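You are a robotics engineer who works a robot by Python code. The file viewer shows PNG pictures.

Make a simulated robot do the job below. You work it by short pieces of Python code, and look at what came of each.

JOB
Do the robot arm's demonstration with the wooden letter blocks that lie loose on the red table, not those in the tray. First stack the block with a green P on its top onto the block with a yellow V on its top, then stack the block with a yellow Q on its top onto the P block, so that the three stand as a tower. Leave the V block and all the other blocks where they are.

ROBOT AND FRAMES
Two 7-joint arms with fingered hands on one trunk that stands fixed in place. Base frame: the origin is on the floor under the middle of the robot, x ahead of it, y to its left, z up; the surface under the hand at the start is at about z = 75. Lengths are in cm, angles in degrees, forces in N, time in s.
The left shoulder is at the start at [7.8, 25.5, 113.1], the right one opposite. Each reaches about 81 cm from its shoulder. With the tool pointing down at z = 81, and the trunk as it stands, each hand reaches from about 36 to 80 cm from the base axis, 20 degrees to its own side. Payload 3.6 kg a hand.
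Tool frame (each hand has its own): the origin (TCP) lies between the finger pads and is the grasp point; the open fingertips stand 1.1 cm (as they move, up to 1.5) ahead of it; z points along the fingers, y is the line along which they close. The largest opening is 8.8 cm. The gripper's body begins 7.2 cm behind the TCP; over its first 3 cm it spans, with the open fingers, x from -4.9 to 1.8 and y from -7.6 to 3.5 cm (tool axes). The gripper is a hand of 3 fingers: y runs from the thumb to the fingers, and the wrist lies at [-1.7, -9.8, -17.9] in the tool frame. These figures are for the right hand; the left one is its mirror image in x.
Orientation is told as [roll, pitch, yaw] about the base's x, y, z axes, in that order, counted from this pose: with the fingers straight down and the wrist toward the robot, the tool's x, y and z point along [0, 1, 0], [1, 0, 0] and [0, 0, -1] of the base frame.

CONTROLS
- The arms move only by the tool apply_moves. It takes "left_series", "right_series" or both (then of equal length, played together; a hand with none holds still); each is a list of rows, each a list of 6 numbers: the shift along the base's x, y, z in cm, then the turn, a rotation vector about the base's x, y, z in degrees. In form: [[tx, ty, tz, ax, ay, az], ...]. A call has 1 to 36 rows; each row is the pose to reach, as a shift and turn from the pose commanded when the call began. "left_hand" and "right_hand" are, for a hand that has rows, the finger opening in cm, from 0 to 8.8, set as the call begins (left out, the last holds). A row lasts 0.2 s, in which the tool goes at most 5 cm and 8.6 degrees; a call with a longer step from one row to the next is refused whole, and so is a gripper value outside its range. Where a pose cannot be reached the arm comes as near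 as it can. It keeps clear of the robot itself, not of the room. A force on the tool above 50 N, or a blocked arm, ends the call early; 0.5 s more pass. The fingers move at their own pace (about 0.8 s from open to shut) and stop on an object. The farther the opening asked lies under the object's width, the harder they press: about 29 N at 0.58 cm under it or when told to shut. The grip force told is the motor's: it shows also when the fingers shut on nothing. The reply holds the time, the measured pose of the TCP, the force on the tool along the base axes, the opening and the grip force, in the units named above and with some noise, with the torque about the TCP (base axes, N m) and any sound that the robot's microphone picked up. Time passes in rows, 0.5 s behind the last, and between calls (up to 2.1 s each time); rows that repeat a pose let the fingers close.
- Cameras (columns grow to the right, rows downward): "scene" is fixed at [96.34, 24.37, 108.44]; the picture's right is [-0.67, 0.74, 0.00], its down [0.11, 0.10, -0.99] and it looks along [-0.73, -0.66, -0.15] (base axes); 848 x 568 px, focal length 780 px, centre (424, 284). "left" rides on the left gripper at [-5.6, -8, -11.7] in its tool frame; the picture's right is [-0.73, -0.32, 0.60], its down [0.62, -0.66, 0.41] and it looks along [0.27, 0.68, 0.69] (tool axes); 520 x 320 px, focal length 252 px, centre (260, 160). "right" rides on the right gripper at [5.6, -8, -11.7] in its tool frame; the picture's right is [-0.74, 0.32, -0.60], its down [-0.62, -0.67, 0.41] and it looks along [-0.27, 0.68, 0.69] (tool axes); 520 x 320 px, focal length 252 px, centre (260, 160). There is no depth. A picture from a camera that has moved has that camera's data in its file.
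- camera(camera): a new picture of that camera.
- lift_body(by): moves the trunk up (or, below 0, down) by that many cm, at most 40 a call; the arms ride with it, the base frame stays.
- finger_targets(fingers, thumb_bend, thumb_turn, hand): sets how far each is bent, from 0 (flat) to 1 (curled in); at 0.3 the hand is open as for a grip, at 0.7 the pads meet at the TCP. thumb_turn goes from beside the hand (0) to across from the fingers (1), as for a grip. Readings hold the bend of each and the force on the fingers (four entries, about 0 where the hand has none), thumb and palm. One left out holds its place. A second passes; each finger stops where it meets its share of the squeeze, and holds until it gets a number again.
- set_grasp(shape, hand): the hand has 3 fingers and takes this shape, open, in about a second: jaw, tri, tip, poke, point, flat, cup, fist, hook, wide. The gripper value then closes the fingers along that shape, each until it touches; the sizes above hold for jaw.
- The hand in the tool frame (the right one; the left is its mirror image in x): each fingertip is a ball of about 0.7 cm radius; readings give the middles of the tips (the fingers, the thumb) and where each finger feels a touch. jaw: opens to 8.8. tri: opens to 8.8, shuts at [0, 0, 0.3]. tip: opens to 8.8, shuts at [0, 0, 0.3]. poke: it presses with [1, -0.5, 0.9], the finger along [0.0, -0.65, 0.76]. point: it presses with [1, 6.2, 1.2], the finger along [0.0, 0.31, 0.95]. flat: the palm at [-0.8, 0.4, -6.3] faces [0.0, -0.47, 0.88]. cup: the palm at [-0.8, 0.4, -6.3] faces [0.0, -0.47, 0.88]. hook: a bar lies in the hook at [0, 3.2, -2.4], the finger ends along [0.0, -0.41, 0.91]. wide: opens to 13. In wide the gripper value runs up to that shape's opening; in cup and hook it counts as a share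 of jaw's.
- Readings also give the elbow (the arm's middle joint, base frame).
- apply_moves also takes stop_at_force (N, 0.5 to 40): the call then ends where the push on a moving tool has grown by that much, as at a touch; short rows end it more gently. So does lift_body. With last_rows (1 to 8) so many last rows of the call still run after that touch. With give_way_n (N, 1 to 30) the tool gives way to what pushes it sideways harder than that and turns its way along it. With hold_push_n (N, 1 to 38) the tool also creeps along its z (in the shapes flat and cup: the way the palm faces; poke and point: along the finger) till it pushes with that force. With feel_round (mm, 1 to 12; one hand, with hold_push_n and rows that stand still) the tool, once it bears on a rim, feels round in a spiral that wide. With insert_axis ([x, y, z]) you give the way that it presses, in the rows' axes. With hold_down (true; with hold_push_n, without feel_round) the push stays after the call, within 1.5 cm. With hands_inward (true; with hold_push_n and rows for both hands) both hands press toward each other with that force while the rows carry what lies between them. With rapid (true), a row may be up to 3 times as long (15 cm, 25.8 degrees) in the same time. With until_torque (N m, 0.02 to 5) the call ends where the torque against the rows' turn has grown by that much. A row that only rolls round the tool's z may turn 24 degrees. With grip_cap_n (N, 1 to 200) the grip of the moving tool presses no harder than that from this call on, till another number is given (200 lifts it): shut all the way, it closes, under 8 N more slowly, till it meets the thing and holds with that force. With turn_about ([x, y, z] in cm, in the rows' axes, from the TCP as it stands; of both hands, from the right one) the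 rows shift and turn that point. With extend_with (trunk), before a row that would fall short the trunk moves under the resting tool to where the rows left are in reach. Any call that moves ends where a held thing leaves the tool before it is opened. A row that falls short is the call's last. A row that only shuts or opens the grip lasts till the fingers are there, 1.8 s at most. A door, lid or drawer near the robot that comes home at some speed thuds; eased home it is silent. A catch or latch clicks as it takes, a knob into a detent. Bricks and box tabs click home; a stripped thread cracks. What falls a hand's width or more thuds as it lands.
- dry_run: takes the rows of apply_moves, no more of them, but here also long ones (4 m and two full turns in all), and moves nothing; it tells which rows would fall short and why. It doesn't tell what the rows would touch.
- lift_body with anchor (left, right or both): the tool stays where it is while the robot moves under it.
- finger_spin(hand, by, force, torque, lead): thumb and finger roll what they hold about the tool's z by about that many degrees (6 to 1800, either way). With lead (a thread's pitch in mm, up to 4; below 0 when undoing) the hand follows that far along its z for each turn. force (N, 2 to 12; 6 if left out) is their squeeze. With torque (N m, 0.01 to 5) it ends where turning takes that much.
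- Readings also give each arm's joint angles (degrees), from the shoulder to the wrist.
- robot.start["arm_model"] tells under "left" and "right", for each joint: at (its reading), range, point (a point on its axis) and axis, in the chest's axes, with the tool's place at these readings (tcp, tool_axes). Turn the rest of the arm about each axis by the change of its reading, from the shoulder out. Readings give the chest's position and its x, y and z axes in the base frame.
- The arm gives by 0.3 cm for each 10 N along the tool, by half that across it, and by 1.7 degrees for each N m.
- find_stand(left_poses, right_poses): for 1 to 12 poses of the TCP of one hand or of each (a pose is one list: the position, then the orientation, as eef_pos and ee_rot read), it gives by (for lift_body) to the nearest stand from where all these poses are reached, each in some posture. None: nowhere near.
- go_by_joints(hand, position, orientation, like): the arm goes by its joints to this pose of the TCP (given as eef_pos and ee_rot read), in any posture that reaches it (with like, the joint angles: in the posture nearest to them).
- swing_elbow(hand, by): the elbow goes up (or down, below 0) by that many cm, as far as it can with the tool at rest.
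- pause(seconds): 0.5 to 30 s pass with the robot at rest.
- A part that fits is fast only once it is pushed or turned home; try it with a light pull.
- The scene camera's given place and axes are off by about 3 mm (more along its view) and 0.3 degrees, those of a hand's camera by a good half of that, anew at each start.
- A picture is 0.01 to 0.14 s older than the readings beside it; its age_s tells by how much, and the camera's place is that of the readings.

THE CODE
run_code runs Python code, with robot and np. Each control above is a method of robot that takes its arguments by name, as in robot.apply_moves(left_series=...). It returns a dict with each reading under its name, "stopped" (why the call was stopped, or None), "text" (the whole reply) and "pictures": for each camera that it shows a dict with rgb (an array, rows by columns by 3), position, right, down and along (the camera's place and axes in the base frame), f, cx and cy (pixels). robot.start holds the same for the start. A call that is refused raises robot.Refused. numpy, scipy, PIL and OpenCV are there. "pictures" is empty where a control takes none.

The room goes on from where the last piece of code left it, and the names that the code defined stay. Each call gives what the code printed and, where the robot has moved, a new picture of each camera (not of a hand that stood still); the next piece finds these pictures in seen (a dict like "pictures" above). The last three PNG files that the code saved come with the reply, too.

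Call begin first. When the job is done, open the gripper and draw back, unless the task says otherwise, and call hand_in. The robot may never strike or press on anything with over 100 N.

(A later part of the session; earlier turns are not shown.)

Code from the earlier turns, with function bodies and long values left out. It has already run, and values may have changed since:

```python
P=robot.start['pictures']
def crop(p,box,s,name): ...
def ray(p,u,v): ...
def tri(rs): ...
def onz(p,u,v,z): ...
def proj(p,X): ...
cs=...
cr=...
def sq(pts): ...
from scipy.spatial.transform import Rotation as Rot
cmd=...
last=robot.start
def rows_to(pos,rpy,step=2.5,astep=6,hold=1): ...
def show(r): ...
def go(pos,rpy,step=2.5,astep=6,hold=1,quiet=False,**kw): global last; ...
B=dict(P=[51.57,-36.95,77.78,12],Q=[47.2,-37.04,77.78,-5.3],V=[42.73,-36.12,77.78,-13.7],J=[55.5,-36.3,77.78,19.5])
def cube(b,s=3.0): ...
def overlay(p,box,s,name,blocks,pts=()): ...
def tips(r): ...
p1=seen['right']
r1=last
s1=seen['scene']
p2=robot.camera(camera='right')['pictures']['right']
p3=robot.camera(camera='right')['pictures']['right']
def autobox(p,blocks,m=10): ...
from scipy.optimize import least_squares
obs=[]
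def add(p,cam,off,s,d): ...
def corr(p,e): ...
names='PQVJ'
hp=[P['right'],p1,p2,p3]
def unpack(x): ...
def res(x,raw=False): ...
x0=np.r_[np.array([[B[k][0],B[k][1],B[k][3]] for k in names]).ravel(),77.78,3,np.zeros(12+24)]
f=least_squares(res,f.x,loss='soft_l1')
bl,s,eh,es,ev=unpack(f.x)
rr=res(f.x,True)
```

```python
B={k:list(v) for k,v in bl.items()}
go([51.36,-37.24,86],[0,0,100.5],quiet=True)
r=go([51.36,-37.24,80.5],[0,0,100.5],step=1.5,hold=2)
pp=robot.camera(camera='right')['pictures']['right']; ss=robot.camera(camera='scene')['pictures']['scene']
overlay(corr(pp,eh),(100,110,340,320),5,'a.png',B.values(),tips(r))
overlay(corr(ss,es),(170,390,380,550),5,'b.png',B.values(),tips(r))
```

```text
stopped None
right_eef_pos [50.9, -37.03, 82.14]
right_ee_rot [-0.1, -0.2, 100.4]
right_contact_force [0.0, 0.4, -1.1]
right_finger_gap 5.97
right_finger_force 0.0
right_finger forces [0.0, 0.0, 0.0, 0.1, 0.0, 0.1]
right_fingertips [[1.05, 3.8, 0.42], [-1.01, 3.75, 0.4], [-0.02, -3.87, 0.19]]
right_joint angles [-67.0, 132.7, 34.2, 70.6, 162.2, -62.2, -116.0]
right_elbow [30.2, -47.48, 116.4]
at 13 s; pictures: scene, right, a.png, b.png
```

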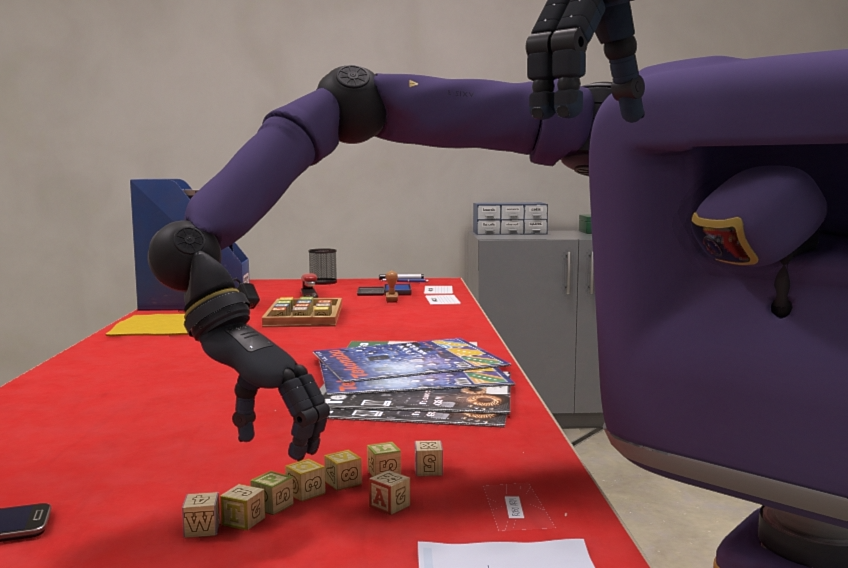

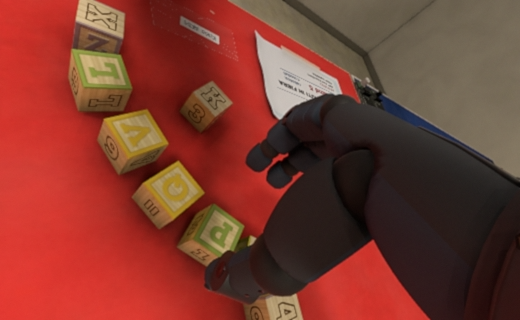

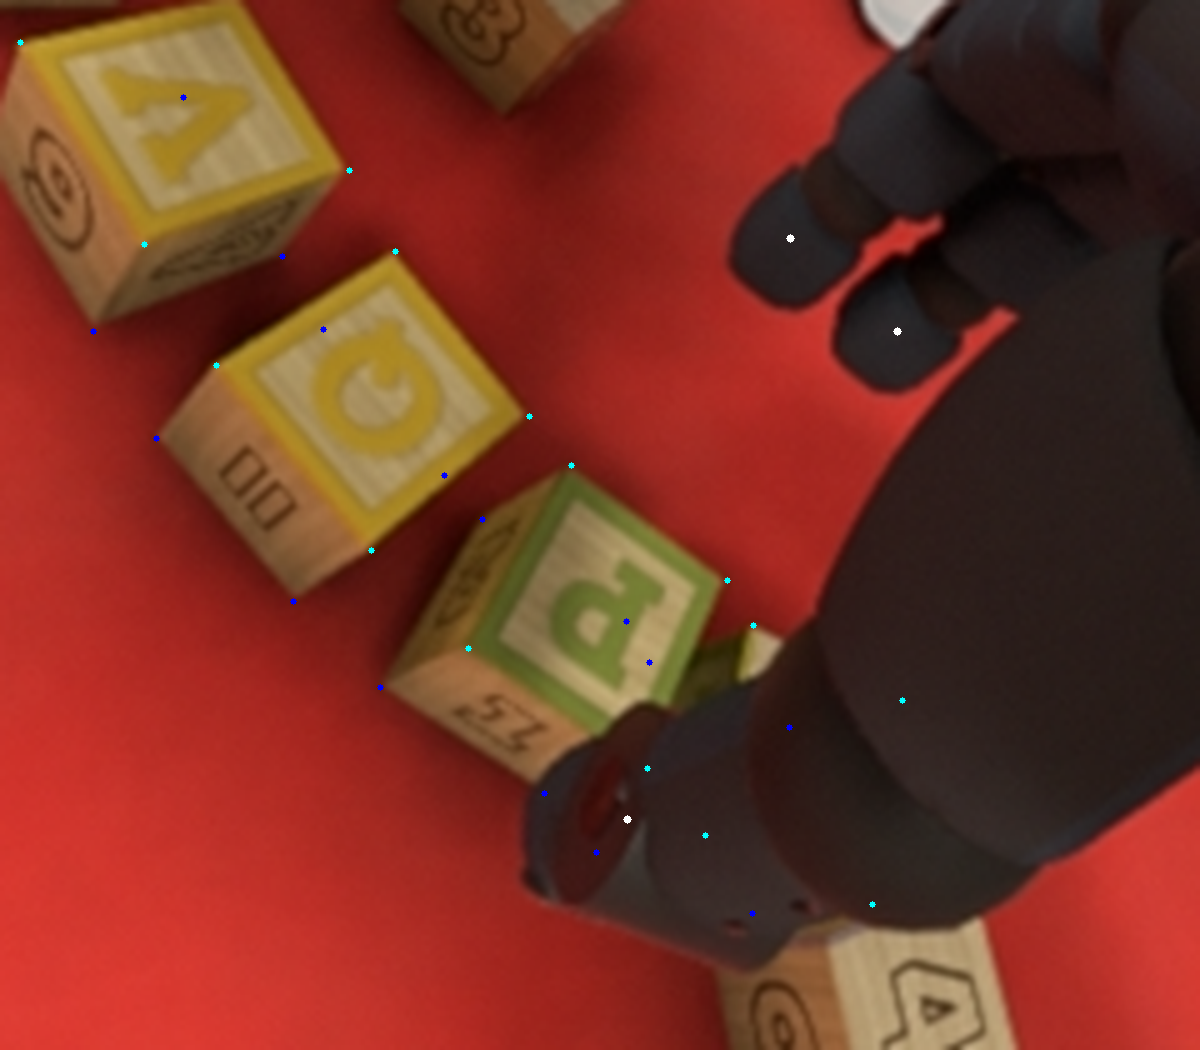

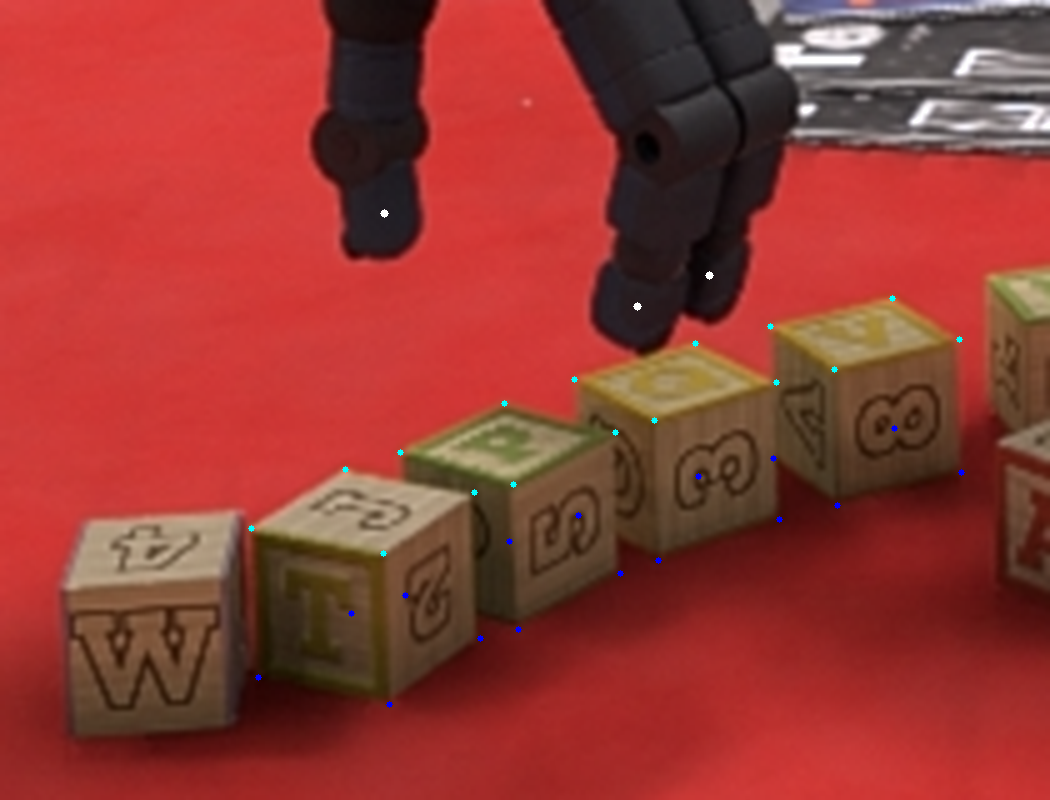

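```python
print(r['text'])
for uv in [(463,279),(560,430),(650,568)]: print(onz(P['scene'],*uv,75).round(1))
AM=robot.start['arm_model']['right']
R0=np.array([[0,1,0],[1,0,0],[0,0,-1.]]).T
def fk(q,rd):
    R=np.eye(3); t=np.zeros(3); el=None
    for i in range(7):
        a=np.array(AM['axis'][i]); a/=np.linalg.norm(a); p=np.array(AM['point'][i])
        if i==3: el=R@p+t
        Ri=Rot.from_rotvec(a*np.radians(q[i]-AM['at'][i])).as_matrix()
        t=R@(p-Ri@p)+t; R=R@Ri
    C=np.array(rd['chest axes']).T; c=np.array(rd['chest position'])
    return C@(R@np.array(AM['tcp'])+t)+c, C@R@np.array(AM['tool_axes']).T, C@el+c
print(fk(r['right_joint angles'],r))
rg=np.array(AM['range'])
def ik(pos,yaw,rd,n=25,pitchroll=(0,0)):
    Rt=Rot.from_euler('xyz',[*pitchroll,yaw],degrees=True).as_matrix()@R0; out=[]
    rs=np.random.RandomState(0)
    for _ in range(n):
        q0=rg[:,0]+rs.rand(7)*(rg[:,1]-rg[:,0])
        def fr(q):
            p,R,_=fk(q,rd); m=np.minimum(q-rg[:,0],rg[:,1]-q)
            return np.r_[(p-pos)*3,Rot.from_matrix(R@Rt.T).as_rotvec(degrees=True),np.maximum(0,35-m)*0.01]
        g=least_squares(fr,q0,bounds=(rg[:,0],rg[:,1]),max_nfev=40)
        if np.abs(g.fun[:6]).max()<0.3:
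            q=g.x
            if not any(np.abs(q-o[1]).max()<15 for o in out): out.append((np.minimum(q-rg[:,0],rg[:,1]-q).min().round(1),q.round(0),fk(q,rd)[2].round(0)))
    return sorted(out,key=lambda o:-o[0])
for yaw in (100.5,-79.5):
    print(yaw)
    for o in ik(np.array([51.36,-37.24,76.8]),yaw,r,n=14): print(o)
```

```text
t: 13.2
left_eef_pos: [47.47, -3.88, 112.95]
left_ee_rot: [0.1, 0.1, 0.1]
left_contact_force: [0.3, -0.1, 0.2]
left_moment: [-0.02, 0.0, -0.02]
left_finger_gap: 8.76
left_finger_force: 0.1
left_shape: jaw
left_bend: [0.3, 0.3, 0.97]
left_finger forces: [0.0, 0.0, 0.0, 0.0, 0.1, 0.0]
left_fingertips: [[-0.96, 5.06, 0.28], [1.01, 5.04, 0.31], [0.02, -5.09, 0.16]]
left_joint angles: [105.4, 1.7, -63.5, 96.9, 59.7, -115.6, 81.0]
left_elbow: [38.46, 23.62, 118.1]
right_eef_pos: [50.9, -37.03, 82.14]
right_ee_rot: [-0.1, -0.2, 100.4]
right_contact_force: [0.0, 0.4, -1.1]
right_moment: [-0.03, 0.01, -0.01]
right_finger_gap: 5.97
right_finger_force: 0.0
right_shape: jaw
right_bend: [0.42, 0.44, 0.99]
right_finger forces: [0.0, 0.0, 0.0, 0.1, 0.0, 0.1]
right_fingertips: [[1.05, 3.8, 0.42], [-1.01, 3.75, 0.4], [-0.02, -3.87, 0.19]]
right_joint angles: [-67.0, 132.7, 34.2, 70.6, 162.2, -62.2, -116.0]
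right_elbow: [30.2, -47.48, 116.4]
right hand out of reach, approached as far as the arm can: row 4 (row 4: joint 1, 5 at its end (1 is at the shoulder); short by 1.5 cm and 0.0 degrees)
right joints allow a turn about the tool's z of: [90.0, 0.0]
trunk travel left (down, up): [-27.5, 48.2]
chest position: [6.27, -0.05, 113.52]
chest axes: [[0.9882, 0.0001, -0.1534], [0.0001, 1.0, 0.0013], [0.1534, -0.0013, 0.9882]]
[ -86.5 -125.4   75. ]
[ 12.7 -27.8  75. ]
[37.7 -3.  75. ]
(array([ 50.76379418, -36.90841399,  82.40326783]), array([[-9.83632905e-01, -1.80322022e-01,  2.86151303e-03],
       [-1.80368450e-01,  9.83643386e-01,  6.05473792e-04],
       [-2.93949300e-03,  8.24506646e-05, -1.00006664e+00]]), array([ 30.16601944, -47.16379381, 116.52833909]))
100.5
(np.float64(40.4), array([ 75.,  52., -87.,  61., -57.,  75.,  77.]), array([ 28., -48., 105.]))
(np.float64(35.0), array([  88.,   51., -112.,   61.,  -40.,   68.,   70.]), array([ 29., -48., 108.]))
(np.float64(33.0), array([  63.,   50.,  -64.,   61.,  109.,  -82., -100.]), array([ 27., -48., 102.]))
(np.float64(21.8), array([ 94.,  -1., 124.,  61.,  90.,  93.,  19.]), array([ 39., -27., 109.]))
(np.float64(11.1), array([  91.,   -3.,  116.,   61.,  -83.,  -98., -161.]), array([ 39., -26., 108.]))
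(np.float64(10.3), array([ 84.,  -5., 104.,  61., 109., 105.,  21.]), array([ 38., -25., 105.]))
-79.5
(np.float64(27.1), array([  92.,   47., -116.,   97.,   55.,  -88.,  141.]), array([ 31., -46., 109.]))
(np.float64(27.0), array([  92.,   47., -116.,   97., -125.,   88.,  -39.]), array([ 31., -46., 109.]))
(np.float64(14.8), array([  28.,   -2.,    7.,   97.,  -40., -100.,   60.]), array([ 21., -25.,  85.]))
(np.float64(11.8), array([  62.,   48.,  -74.,   97., -145.,  103.,  -55.]), array([ 27., -47., 100.]))
at 13 s; pictures: none, as the robot has not moved
```

```python
r=go([50,-38,99],[0,0,95],step=3)
sol=ik(np.array([50,-38,99.]),95,r,n=14)
for o in sol: print(o)
# path preview for candidate postures
q0=np.array(r['right_joint angles'])
for o in sol[:4]:
    pts=np.array([fk(q0+(o[1]-q0)*t,r)[0] for t in np.linspace(0,1,21)]); print(o[1],pts.min(0).round(),pts.max(0).round())
```

```text
stopped None
right_eef_pos [49.97, -37.87, 100.62]
right_ee_rot [-0.1, 0.1, 95.1]
right_contact_force [0.2, 0.3, 0.0]
right_finger_gap 5.97
right_finger_force 0.0
right_finger forces [0.0, 0.0, 0.0, 0.0, 0.0, 0.1]
right_fingertips [[1.05, 3.8, 0.42], [-1.01, 3.75, 0.4], [-0.02, -3.87, 0.19]]
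right_joint angles [-42.3, 123.0, 39.8, 80.2, 150.7, -76.7, -91.7]
right_elbow [23.63, -50.43, 123.26]
(np.float64(32.5), array([ 117.,   63., -111.,   79.,  -44.,   83.,   96.]), array([ 24., -52., 118.]))
(np.float64(24.3), array([ 95.,  64., -79.,  79., -57.,  91., 103.]), array([ 24., -52., 113.]))
(np.float64(17.0), array([ 129.,   -2.,  130.,   79., -115.,  -97., -154.]), array([ 36., -27., 128.]))
(np.float64(16.2), array([128.,  -3., 128.,  79.,  67.,  99.,  26.]), array([ 36., -26., 127.]))
(np.float64(14.0), array([  75.,   59.,  -47.,   79.,  110., -101.,  -72.]), array([ 25., -51., 108.]))
[ 117.   63. -111.   79.  -44.   83.   96.] [ 50. -73.  99.] [ 61. -35. 107.]
[ 95.  64. -79.  79. -57.  91. 103.] [ 50. -71.  98.] [ 60. -36. 113.]
[ 129.   -2.  130.   79. -115.  -97. -154.] [ 15. -91.  82.] [ 52. -38. 131.]
[128.  -3. 128.  79.  67.  99.  26.] [ -4. -91.  81.] [ 56. -38. 152.]
at 15 s; pictures: scene, right
```

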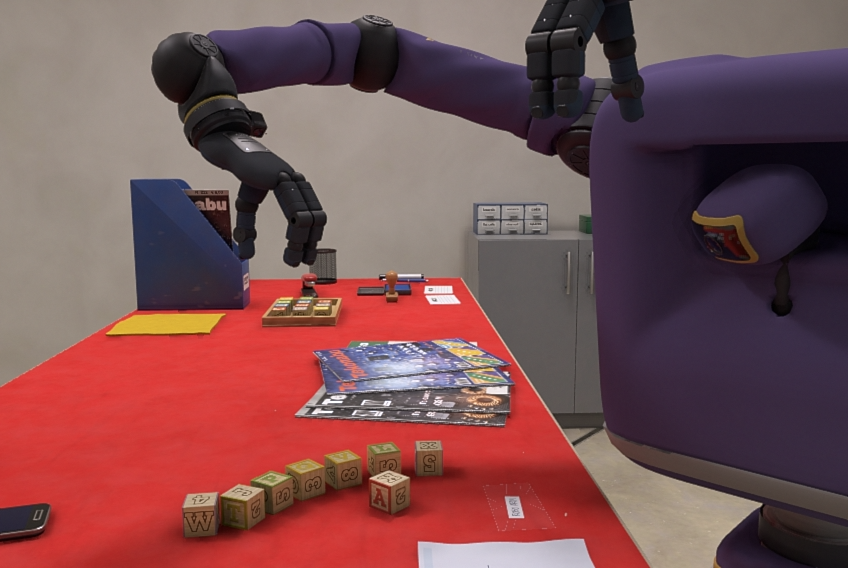

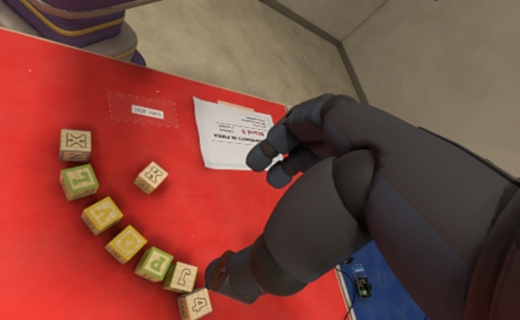

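```python
def sync(r):
    cmd['pos']=np.array(r['right_eef_pos'],float); cmd['R']=Rot.from_euler('xyz',r['right_ee_rot'],degrees=True)
try:
    r=robot.go_by_joints(hand='right',position=[50,-38,100.5],orientation=[0,0,95],like=[115,63,-105,79,-46,85,98])
    print(r['text']); sync(r); last=r
except robot.Refused as e:
    print('refused',e); sync(r)
```

```text
t: 22.1
left_eef_pos: [47.47, -3.94, 113.03]
left_ee_rot: [0.1, 0.1, 0.1]
left_contact_force: [0.3, 0.0, -1.1]
left_moment: [0.02, -0.02, 0.01]
left_finger_gap: 8.76
left_finger_force: 0.1
left_shape: jaw
left_bend: [0.3, 0.3, 0.97]
left_finger forces: [0.1, 0.0, 0.0, 0.0, 0.1, 0.1]
left_fingertips: [[-0.96, 5.06, 0.28], [1.01, 5.04, 0.31], [0.02, -5.09, 0.16]]
left_joint angles: [105.8, 1.5, -63.3, 96.6, 59.8, -115.7, 80.9]
left_elbow: [38.74, 23.61, 118.06]
right_eef_pos: [50.04, -37.93, 100.57]
right_ee_rot: [0.0, -0.3, 95.2]
right_contact_force: [0.7, -0.1, 0.9]
right_moment: [0.0, 0.0, -0.02]
right_finger_gap: 5.97
right_finger_force: 0.1
right_shape: jaw
right_bend: [0.42, 0.44, 0.99]
right_finger forces: [0.0, 0.0, 0.0, 0.0, 0.0, 0.0]
right_fingertips: [[1.05, 3.8, 0.42], [-1.01, 3.75, 0.4], [-0.02, -3.87, 0.19]]
right_joint angles: [113.9, 63.9, -101.5, 79.7, -47.3, 86.5, 100.0]
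right_elbow: [23.61, -52.26, 116.62]
trunk travel left (down, up): [-27.5, 48.2]
chest position: [6.32, -0.2, 113.28]
chest axes: [[0.9879, 0.0002, -0.1549], [0.0, 1.0, 0.0014], [0.1549, -0.0014, 0.9879]]
at 22 s; pictures: scene
```

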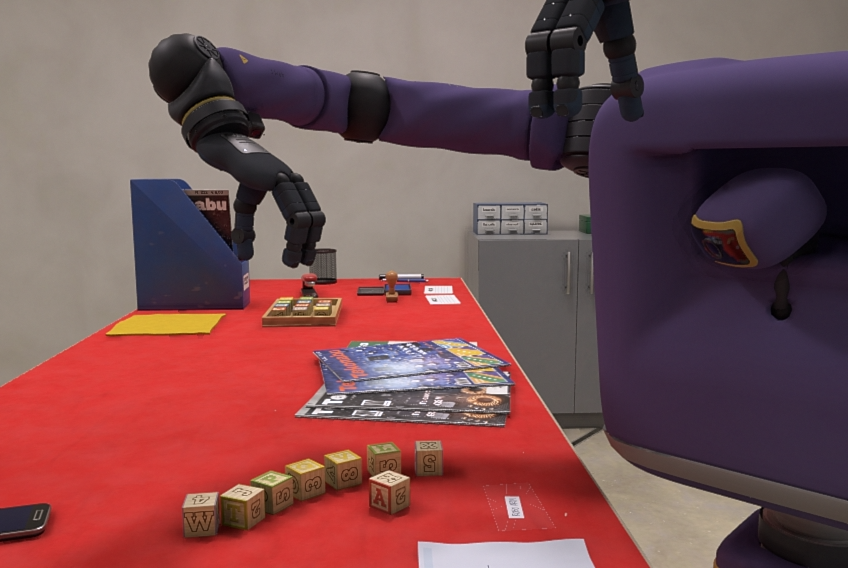

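```python
cmd['pos']=np.array([50,-38,100.5]); cmd['R']=Rot.from_euler('xyz',[0,0,95],degrees=True)
_go=go
def go(pos,rpy,**kw):
    r=_go(pos,rpy,**kw)
    if 'out of reach' in r['text']:
        print([l for l in r['text'].split('\n') if 'reach' in l]); sync(r)
    return r
def look(blocks,r=None,hb=(100,110,340,320),sb=(170,390,380,550)):
    global pp,ss
    pp=robot.camera(camera='right')['pictures']['right']; ss=robot.camera(camera='scene')['pictures']['scene']
    t=tips(r or last)
    overlay(corr(pp,eh),hb,5,'a.png',blocks,t); overlay(corr(ss,es),sb,5,'b.png',blocks,t)
go([51.36,-37.24,86],[0,0,100.5],quiet=True)
r=go([51.36,-37.24,80.3],[0,0,100.5],step=1.5,hold=2)
print(robot.dry_run(right_series=[[0,0,-3.5,0,0,0],[0,0,4,0,0,0],[-8.8,0.8,4,0,0,-24],[-8.8,0.8,-0.6,0,0,-24]])['text'])
look(B.values())
```

```text
stopped None
right_eef_pos [51.17, -37.24, 80.26]
right_ee_rot [0.2, 0.0, 100.5]
right_contact_force [-0.8, 0.2, 0.1]
right_finger_gap 5.97
right_finger_force 0.1
right_finger forces [0.1, 0.0, 0.1, 0.1, 0.0, 0.1]
right_fingertips [[1.05, 3.8, 0.42], [-1.01, 3.75, 0.4], [-0.02, -3.87, 0.19]]
right_joint angles [90.2, 55.2, -105.1, 68.5, -47.0, 70.8, 78.1]
right_elbow [27.7, -49.49, 109.36]
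every row is in reach
right fingertips at the last pose, as now bent (base frame): [[42.5, -32.5, 79.3], [44.4, -33.0, 79.3], [41.7, -40.1, 79.5]]
at 25 s; pictures: scene, right, a.png, b.png
```

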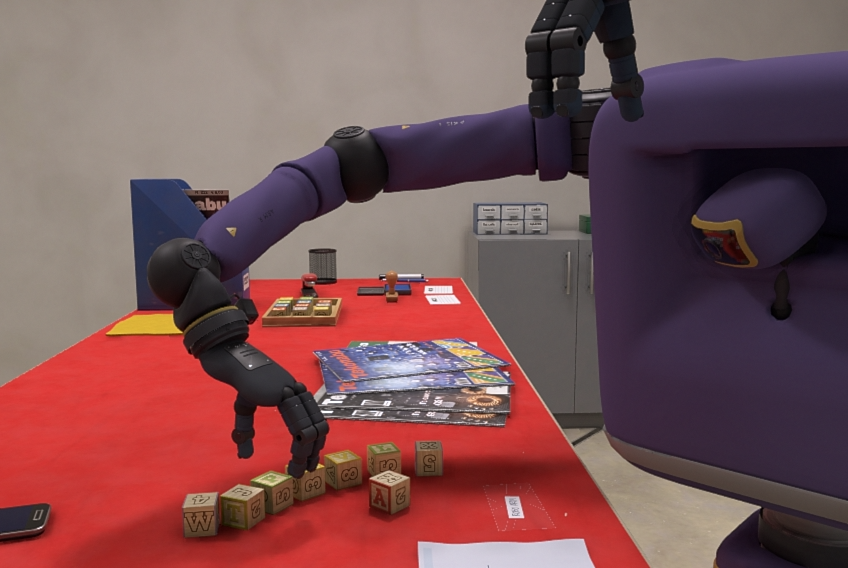

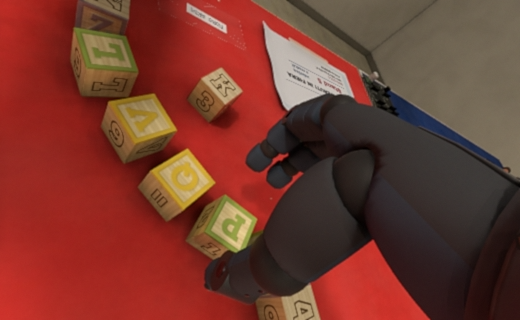

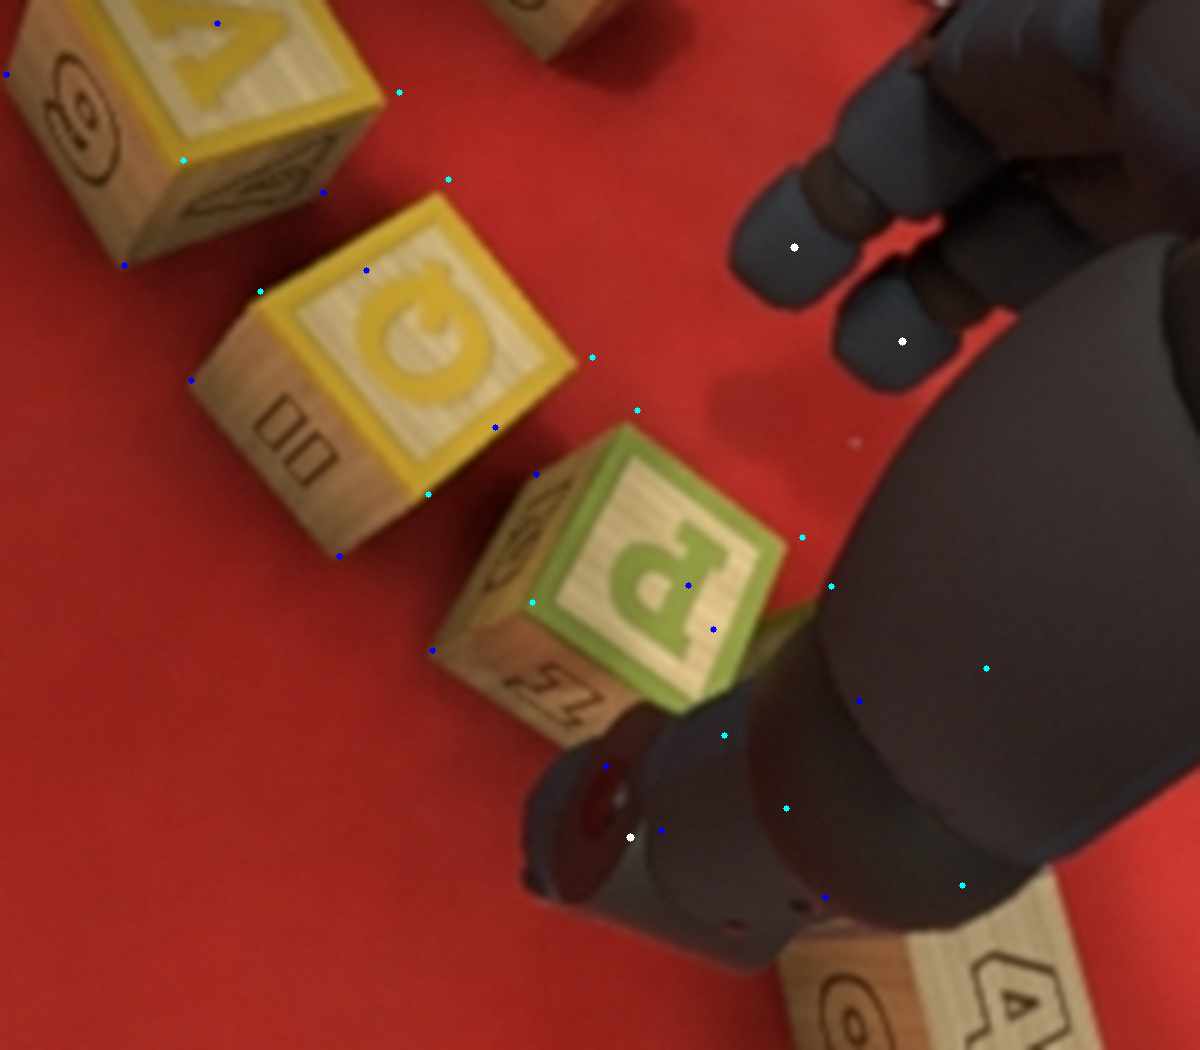

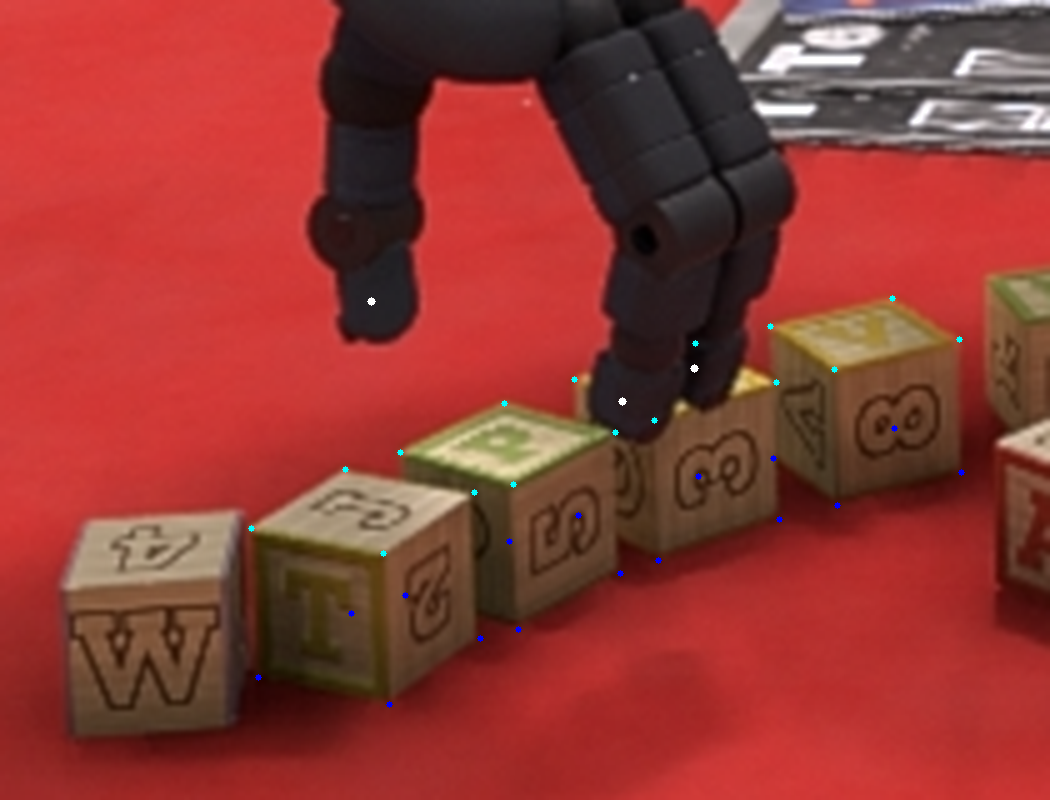

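```python
def shiftfit(p,off,sc,d,Bk):
    q=corr(p,eh); L=[]
    for k,pts in d.items():
        c=cube(Bk[k],s); uv=proj(q,c)
        for u,v in pts:
            m=np.array(off)+np.array([u,v])/sc; L.append((c[np.linalg.norm(uv-m,axis=1).argmin()],m))
    g=least_squares(lambda t:np.concatenate([proj(q,X+t)-m for X,m in L]),np.zeros(3))
    print('shift',g.x.round(2),'rms',np.sqrt((g.fun**2).mean()).round(2)); return g.x
sh=shiftfit(pp,(100,110),5,dict(P=[(626,421),(789,546),(527,606),(430,655)],Q=[(441,191),(580,366),(416,498),(254,302),(190,383),(338,560)],V=[(386,103),(183,167),(123,268)]),B)
r=robot.pause(seconds=0.5); show(r)
```

```text
shift [ 0.01  0.01 -0.29] rms 0.47
stopped None
right_eef_pos [51.16, -37.25, 80.25]
right_ee_rot [0.3, 0.1, 100.5]
right_contact_force [-0.8, -0.2, 0.2]
right_finger_gap 5.97
right_finger_force 0.1
right_finger forces [0.1, 0.0, 0.0, 0.0, 0.0, 0.0]
right_fingertips [[1.05, 3.8, 0.42], [-1.01, 3.75, 0.4], [-0.02, -3.87, 0.19]]
right_joint angles [90.2, 55.3, -105.1, 68.5, -47.0, 70.8, 78.1]
right_elbow [27.7, -49.49, 109.36]
at 26 s; pictures: scene
```

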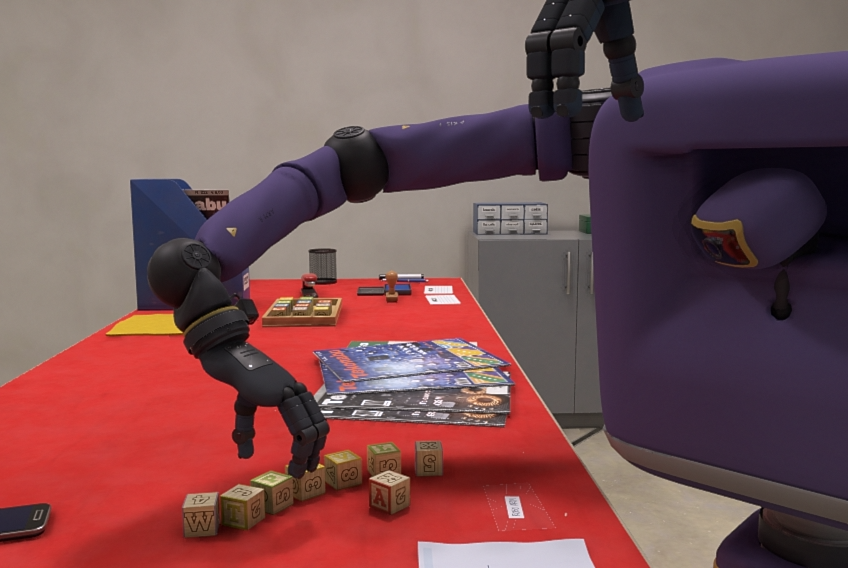

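```python
go([51.55,-37.24,79.8],[0,0,100.5],quiet=True)
r=go([51.55,-37.24,76.75],[0,0,100.5],step=0.5,hold=2,stop_at_force=5)
look(B.values())
```

```text
stopped None
right_eef_pos [51.52, -37.24, 76.7]
right_ee_rot [0.2, 0.0, 100.6]
right_contact_force [0.2, -0.8, 0.3]
right_finger_gap 5.97
right_finger_force 0.1
right_finger forces [0.0, 0.0, 0.0, 0.0, 0.0, 0.1]
right_fingertips [[1.05, 3.8, 0.42], [-1.01, 3.75, 0.4], [-0.02, -3.87, 0.19]]
right_joint angles [85.5, 51.9, -104.5, 62.3, -45.9, 69.6, 73.7]
right_elbow [28.61, -48.35, 107.29]
at 29 s; pictures: scene, right, a.png, b.png
```

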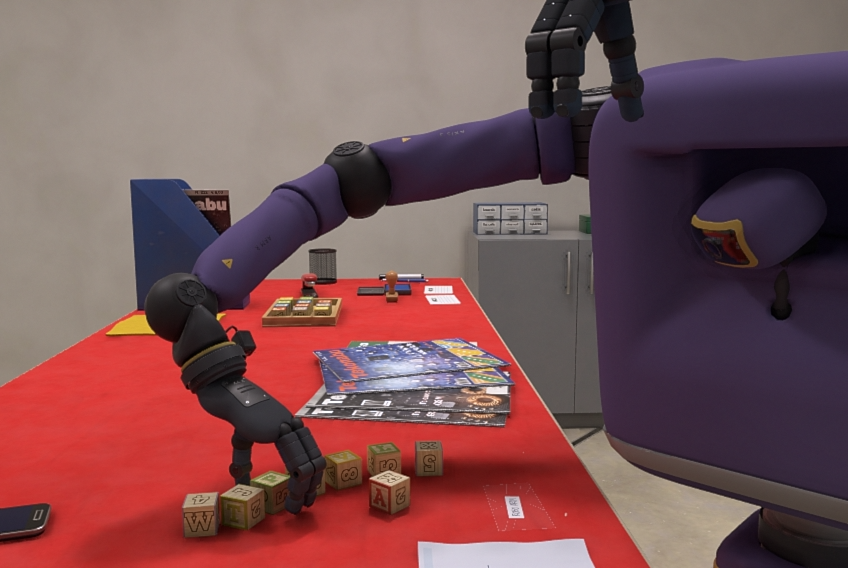

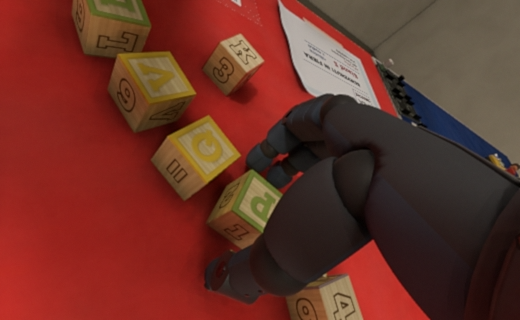

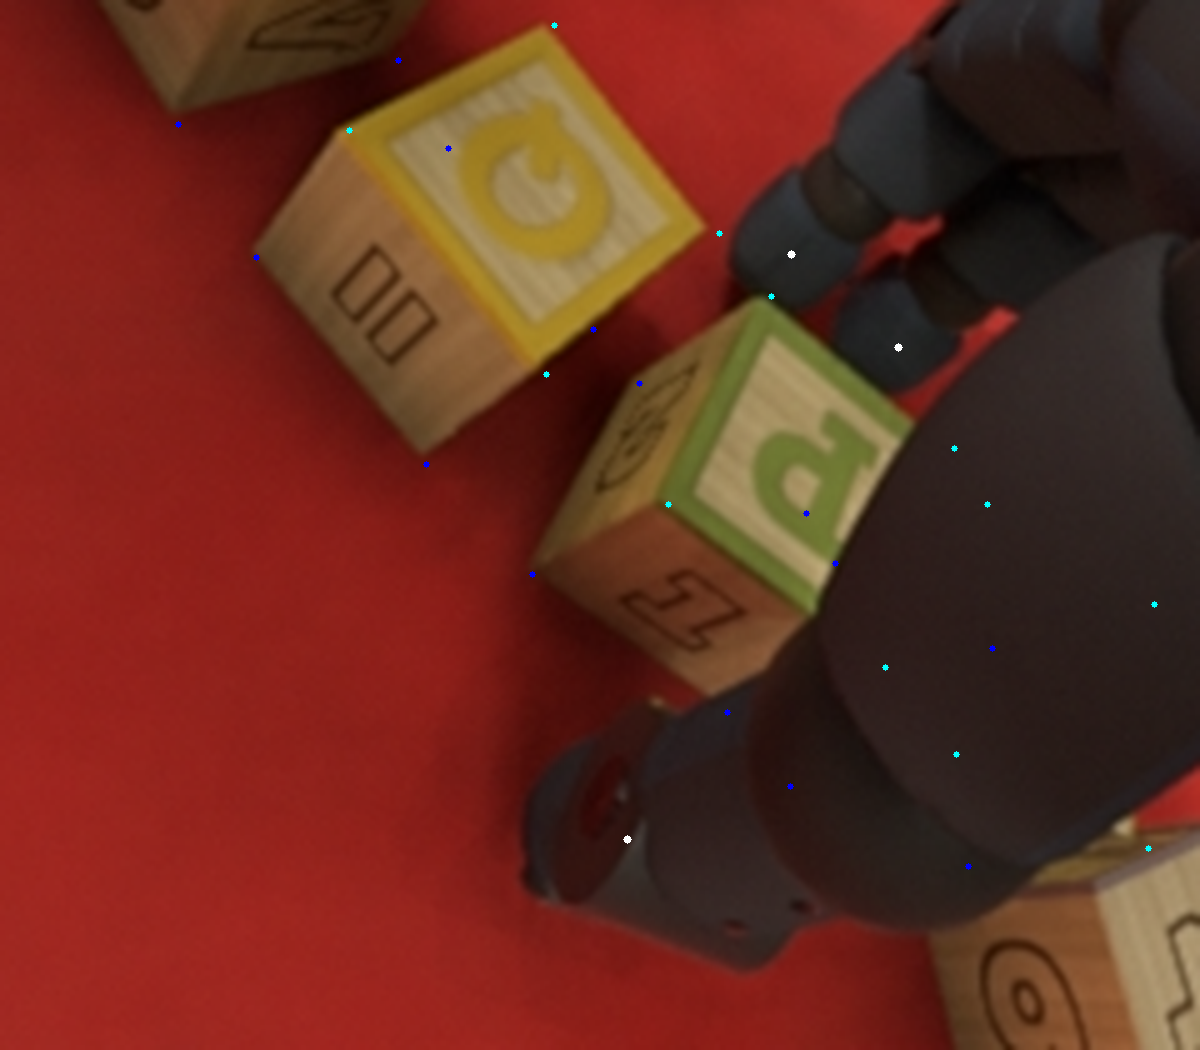

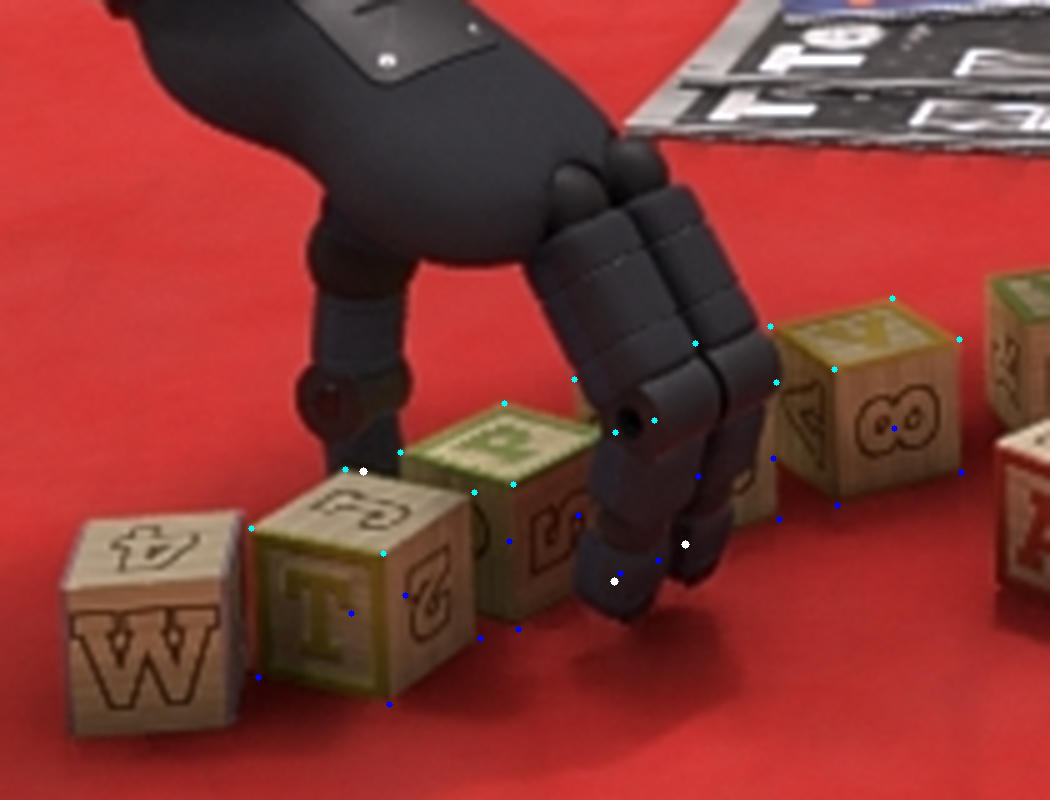

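```python
r=go([51.33,-37.27,76.7],[0,0,100.5],hold=3,right_hand=4.2)
r=go([51.33,-37.27,76.7],[0,0,100.5],hold=7,right_hand=0,grip_cap_n=10)
print(r['text'])
look(B.values())
```

```text
stopped None
right_eef_pos [51.31, -37.25, 76.73]
right_ee_rot [0.1, 0.1, 100.6]
right_contact_force [0.3, 0.2, -0.2]
right_finger_gap 4.01
right_finger_force 0.1
right_finger forces [0.0, 0.0, 0.0, 0.0, 0.0, 0.0]
right_fingertips [[1.02, 2.83, 0.38], [-0.91, 2.82, 0.27], [0.04, -2.77, 0.19]]
right_joint angles [85.4, 52.3, -104.5, 63.1, -46.0, 69.3, 73.9]
right_elbow [28.64, -48.21, 107.46]
stopped None
right_eef_pos [51.31, -37.24, 76.73]
right_ee_rot [0.1, 0.1, 100.6]
right_contact_force [0.4, 1.0, -0.2]
right_finger_gap 2.45
right_finger_force 9.6
right_finger forces [4.6, 4.1, 0.0, 0.1, 8.7, 0.0]
right_fingertips [[1.0, 1.92, 0.3], [-1.02, 1.96, 0.25], [0.07, -2.1, 0.25]]
right_joint angles [85.4, 52.3, -104.5, 63.1, -46.0, 69.3, 73.9]
right_elbow [28.64, -48.21, 107.46]
t: 32.6
left_eef_pos: [47.48, -3.94, 112.99]
left_ee_rot: [0.1, 0.1, 0.1]
left_contact_force: [0.3, -0.1, 0.8]
left_mean force: [-0.07, 0.26, 0.03]
left_moment: [-0.02, -0.01, 0.01]
left_finger_gap: 8.76
left_finger_force: 0.1
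left_shape: jaw
left_bend: [0.3, 0.3, 0.97]
left_finger forces: [0.0, 0.0, 0.0, 0.0, 0.1, 0.0]
left_fingertips: [[-0.96, 5.06, 0.28], [1.01, 5.04, 0.31], [0.02, -5.09, 0.16]]
left_joint angles: [105.8, 1.5, -63.3, 96.6, 59.8, -115.8, 80.9]
left_elbow: [38.74, 23.61, 118.06]
right_eef_pos: [51.31, -37.24, 76.73]
right_ee_rot: [0.1, 0.1, 100.6]
right_contact_force: [0.4, 1.0, -0.2]
right_mean force: [0.02, 0.17, 0.05]
right_moment: [-0.02, 0.01, -0.02]
right_finger_gap: 2.45
right_finger_force: 9.6
right_shape: jaw
right_bend: [0.59, 0.59, 1.0]
right_finger forces: [4.6, 4.1, 0.0, 0.1, 8.7, 0.0]
right_fingertips: [[1.0, 1.92, 0.3], [-1.02, 1.96, 0.25], [0.07, -2.1, 0.25]]
right_touch: [[1.0, 1.32, 0.23], [-0.98, 1.44, 0.34], [-0.01, -1.5, 0.26]]
right_joint angles: [85.4, 52.3, -104.5, 63.1, -46.0, 69.3, 73.9]
right_elbow: [28.64, -48.21, 107.46]
right joints allow a turn about the tool's z of: [60.0, -280.0]
trunk travel left (down, up): [-27.5, 48.2]
chest position: [6.35, -0.18, 113.26]
chest axes: [[0.9879, 0.0002, -0.1553], [0.0, 1.0, 0.0013], [0.1553, -0.0013, 0.9879]]
at 33 s; pictures: scene, right, a.png, b.png
```

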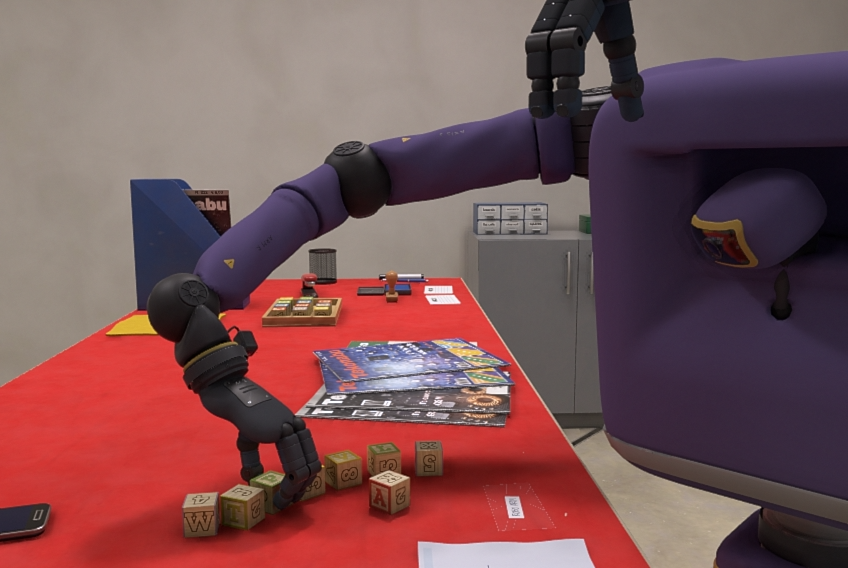

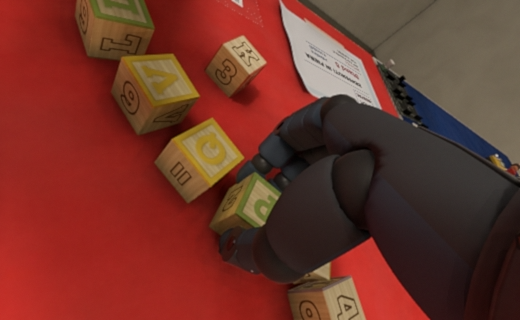

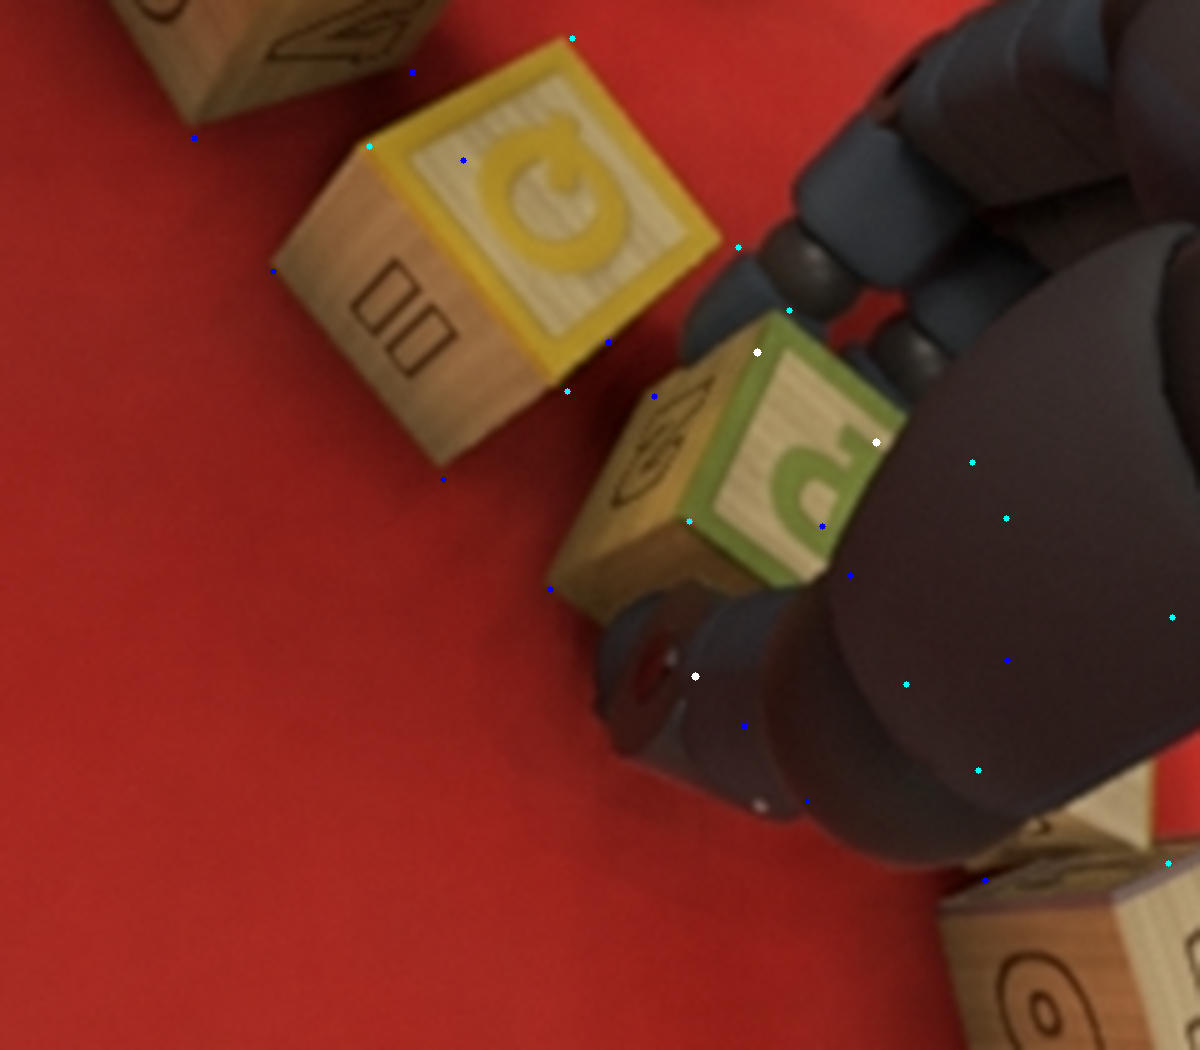

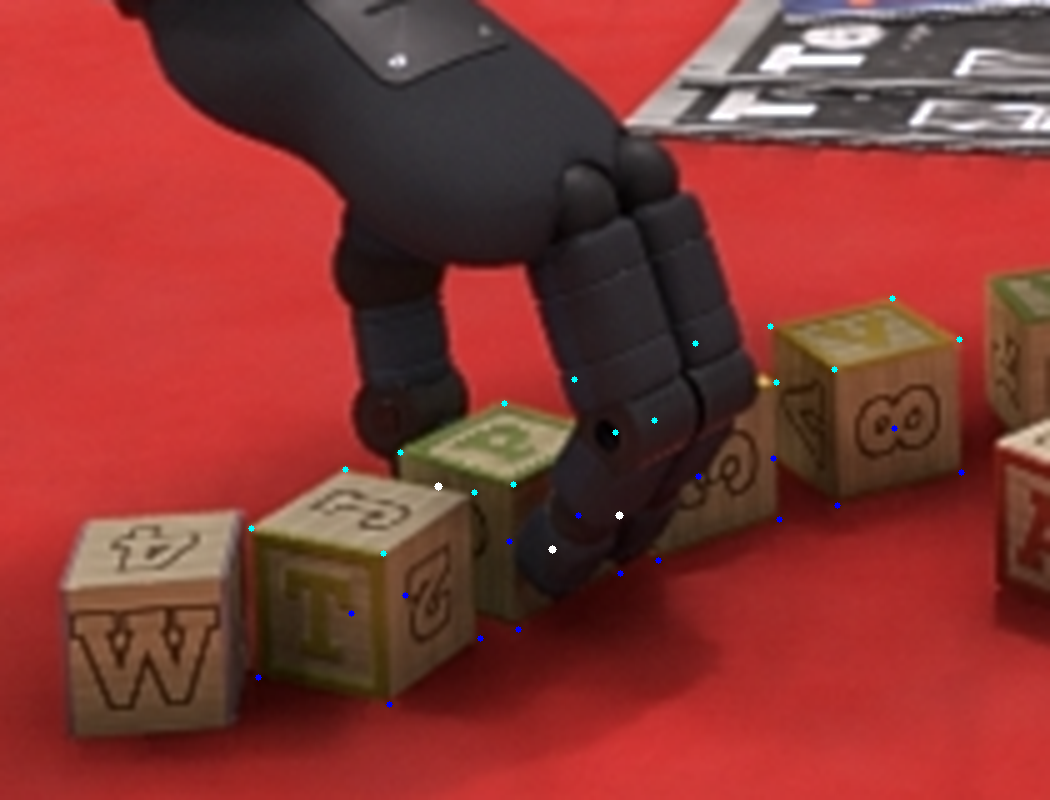

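```python
gP=dict(r)
r=go([51.33,-37.27,83],[0,0,100.5],step=1.0)
r=go([42.6,-36.4,83],[0,0,76.3],step=1.5,astep=4,quiet=True)
r=go([42.6,-36.4,80.7],[0,0,76.3],step=0.7,hold=2)
def held(r,g,b):
    Rr_=Rot.from_euler('xyz',r['right_ee_rot'],degrees=True)*Rot.from_euler('xyz',g['right_ee_rot'],degrees=True).inv()
    return list(Rr_.apply(np.array(b[:3])-g['right_eef_pos'])+r['right_eef_pos'])+[b[3]+r['right_ee_rot'][2]-g['right_ee_rot'][2]]
hb_=held(r,gP,B['P']); print(np.round(hb_,2))
look([hb_,B['V'],B['Q']],sb=(250,380,440,530))
```

```text
stopped None
right_eef_pos [51.23, -37.37, 83.08]
right_ee_rot [0.0, 0.1, 100.6]
right_contact_force [0.0, -0.1, -0.4]
right_finger_gap 2.45
right_finger_force 10.2
right_finger forces [4.7, 4.1, 0.0, 0.0, 8.7, 0.0]
right_fingertips [[1.0, 1.92, 0.3], [-1.02, 1.96, 0.25], [0.03, -2.07, 0.34]]
right_joint angles [92.8, 56.7, -103.6, 70.2, -48.1, 73.6, 80.7]
right_elbow [27.19, -49.94, 110.17]
stopped None
right_eef_pos [42.73, -36.39, 80.74]
right_ee_rot [0.0, -0.2, 76.5]
right_contact_force [1.0, -0.3, -0.3]
right_finger_gap 2.45
right_finger_force 9.9
right_finger forces [4.5, 4.0, 0.0, 0.0, 8.6, 0.0]
right_fingertips [[1.0, 1.92, 0.3], [-1.02, 1.96, 0.25], [0.03, -2.07, 0.34]]
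right_joint angles [94.3, 77.7, -111.1, 102.8, -57.8, 46.5, 107.4]
right_elbow [16.95, -55.42, 111.21]
[ 42.77 -36.42  81.92 -13.62]
at 37 s; pictures: scene, right, a.png, b.png
```

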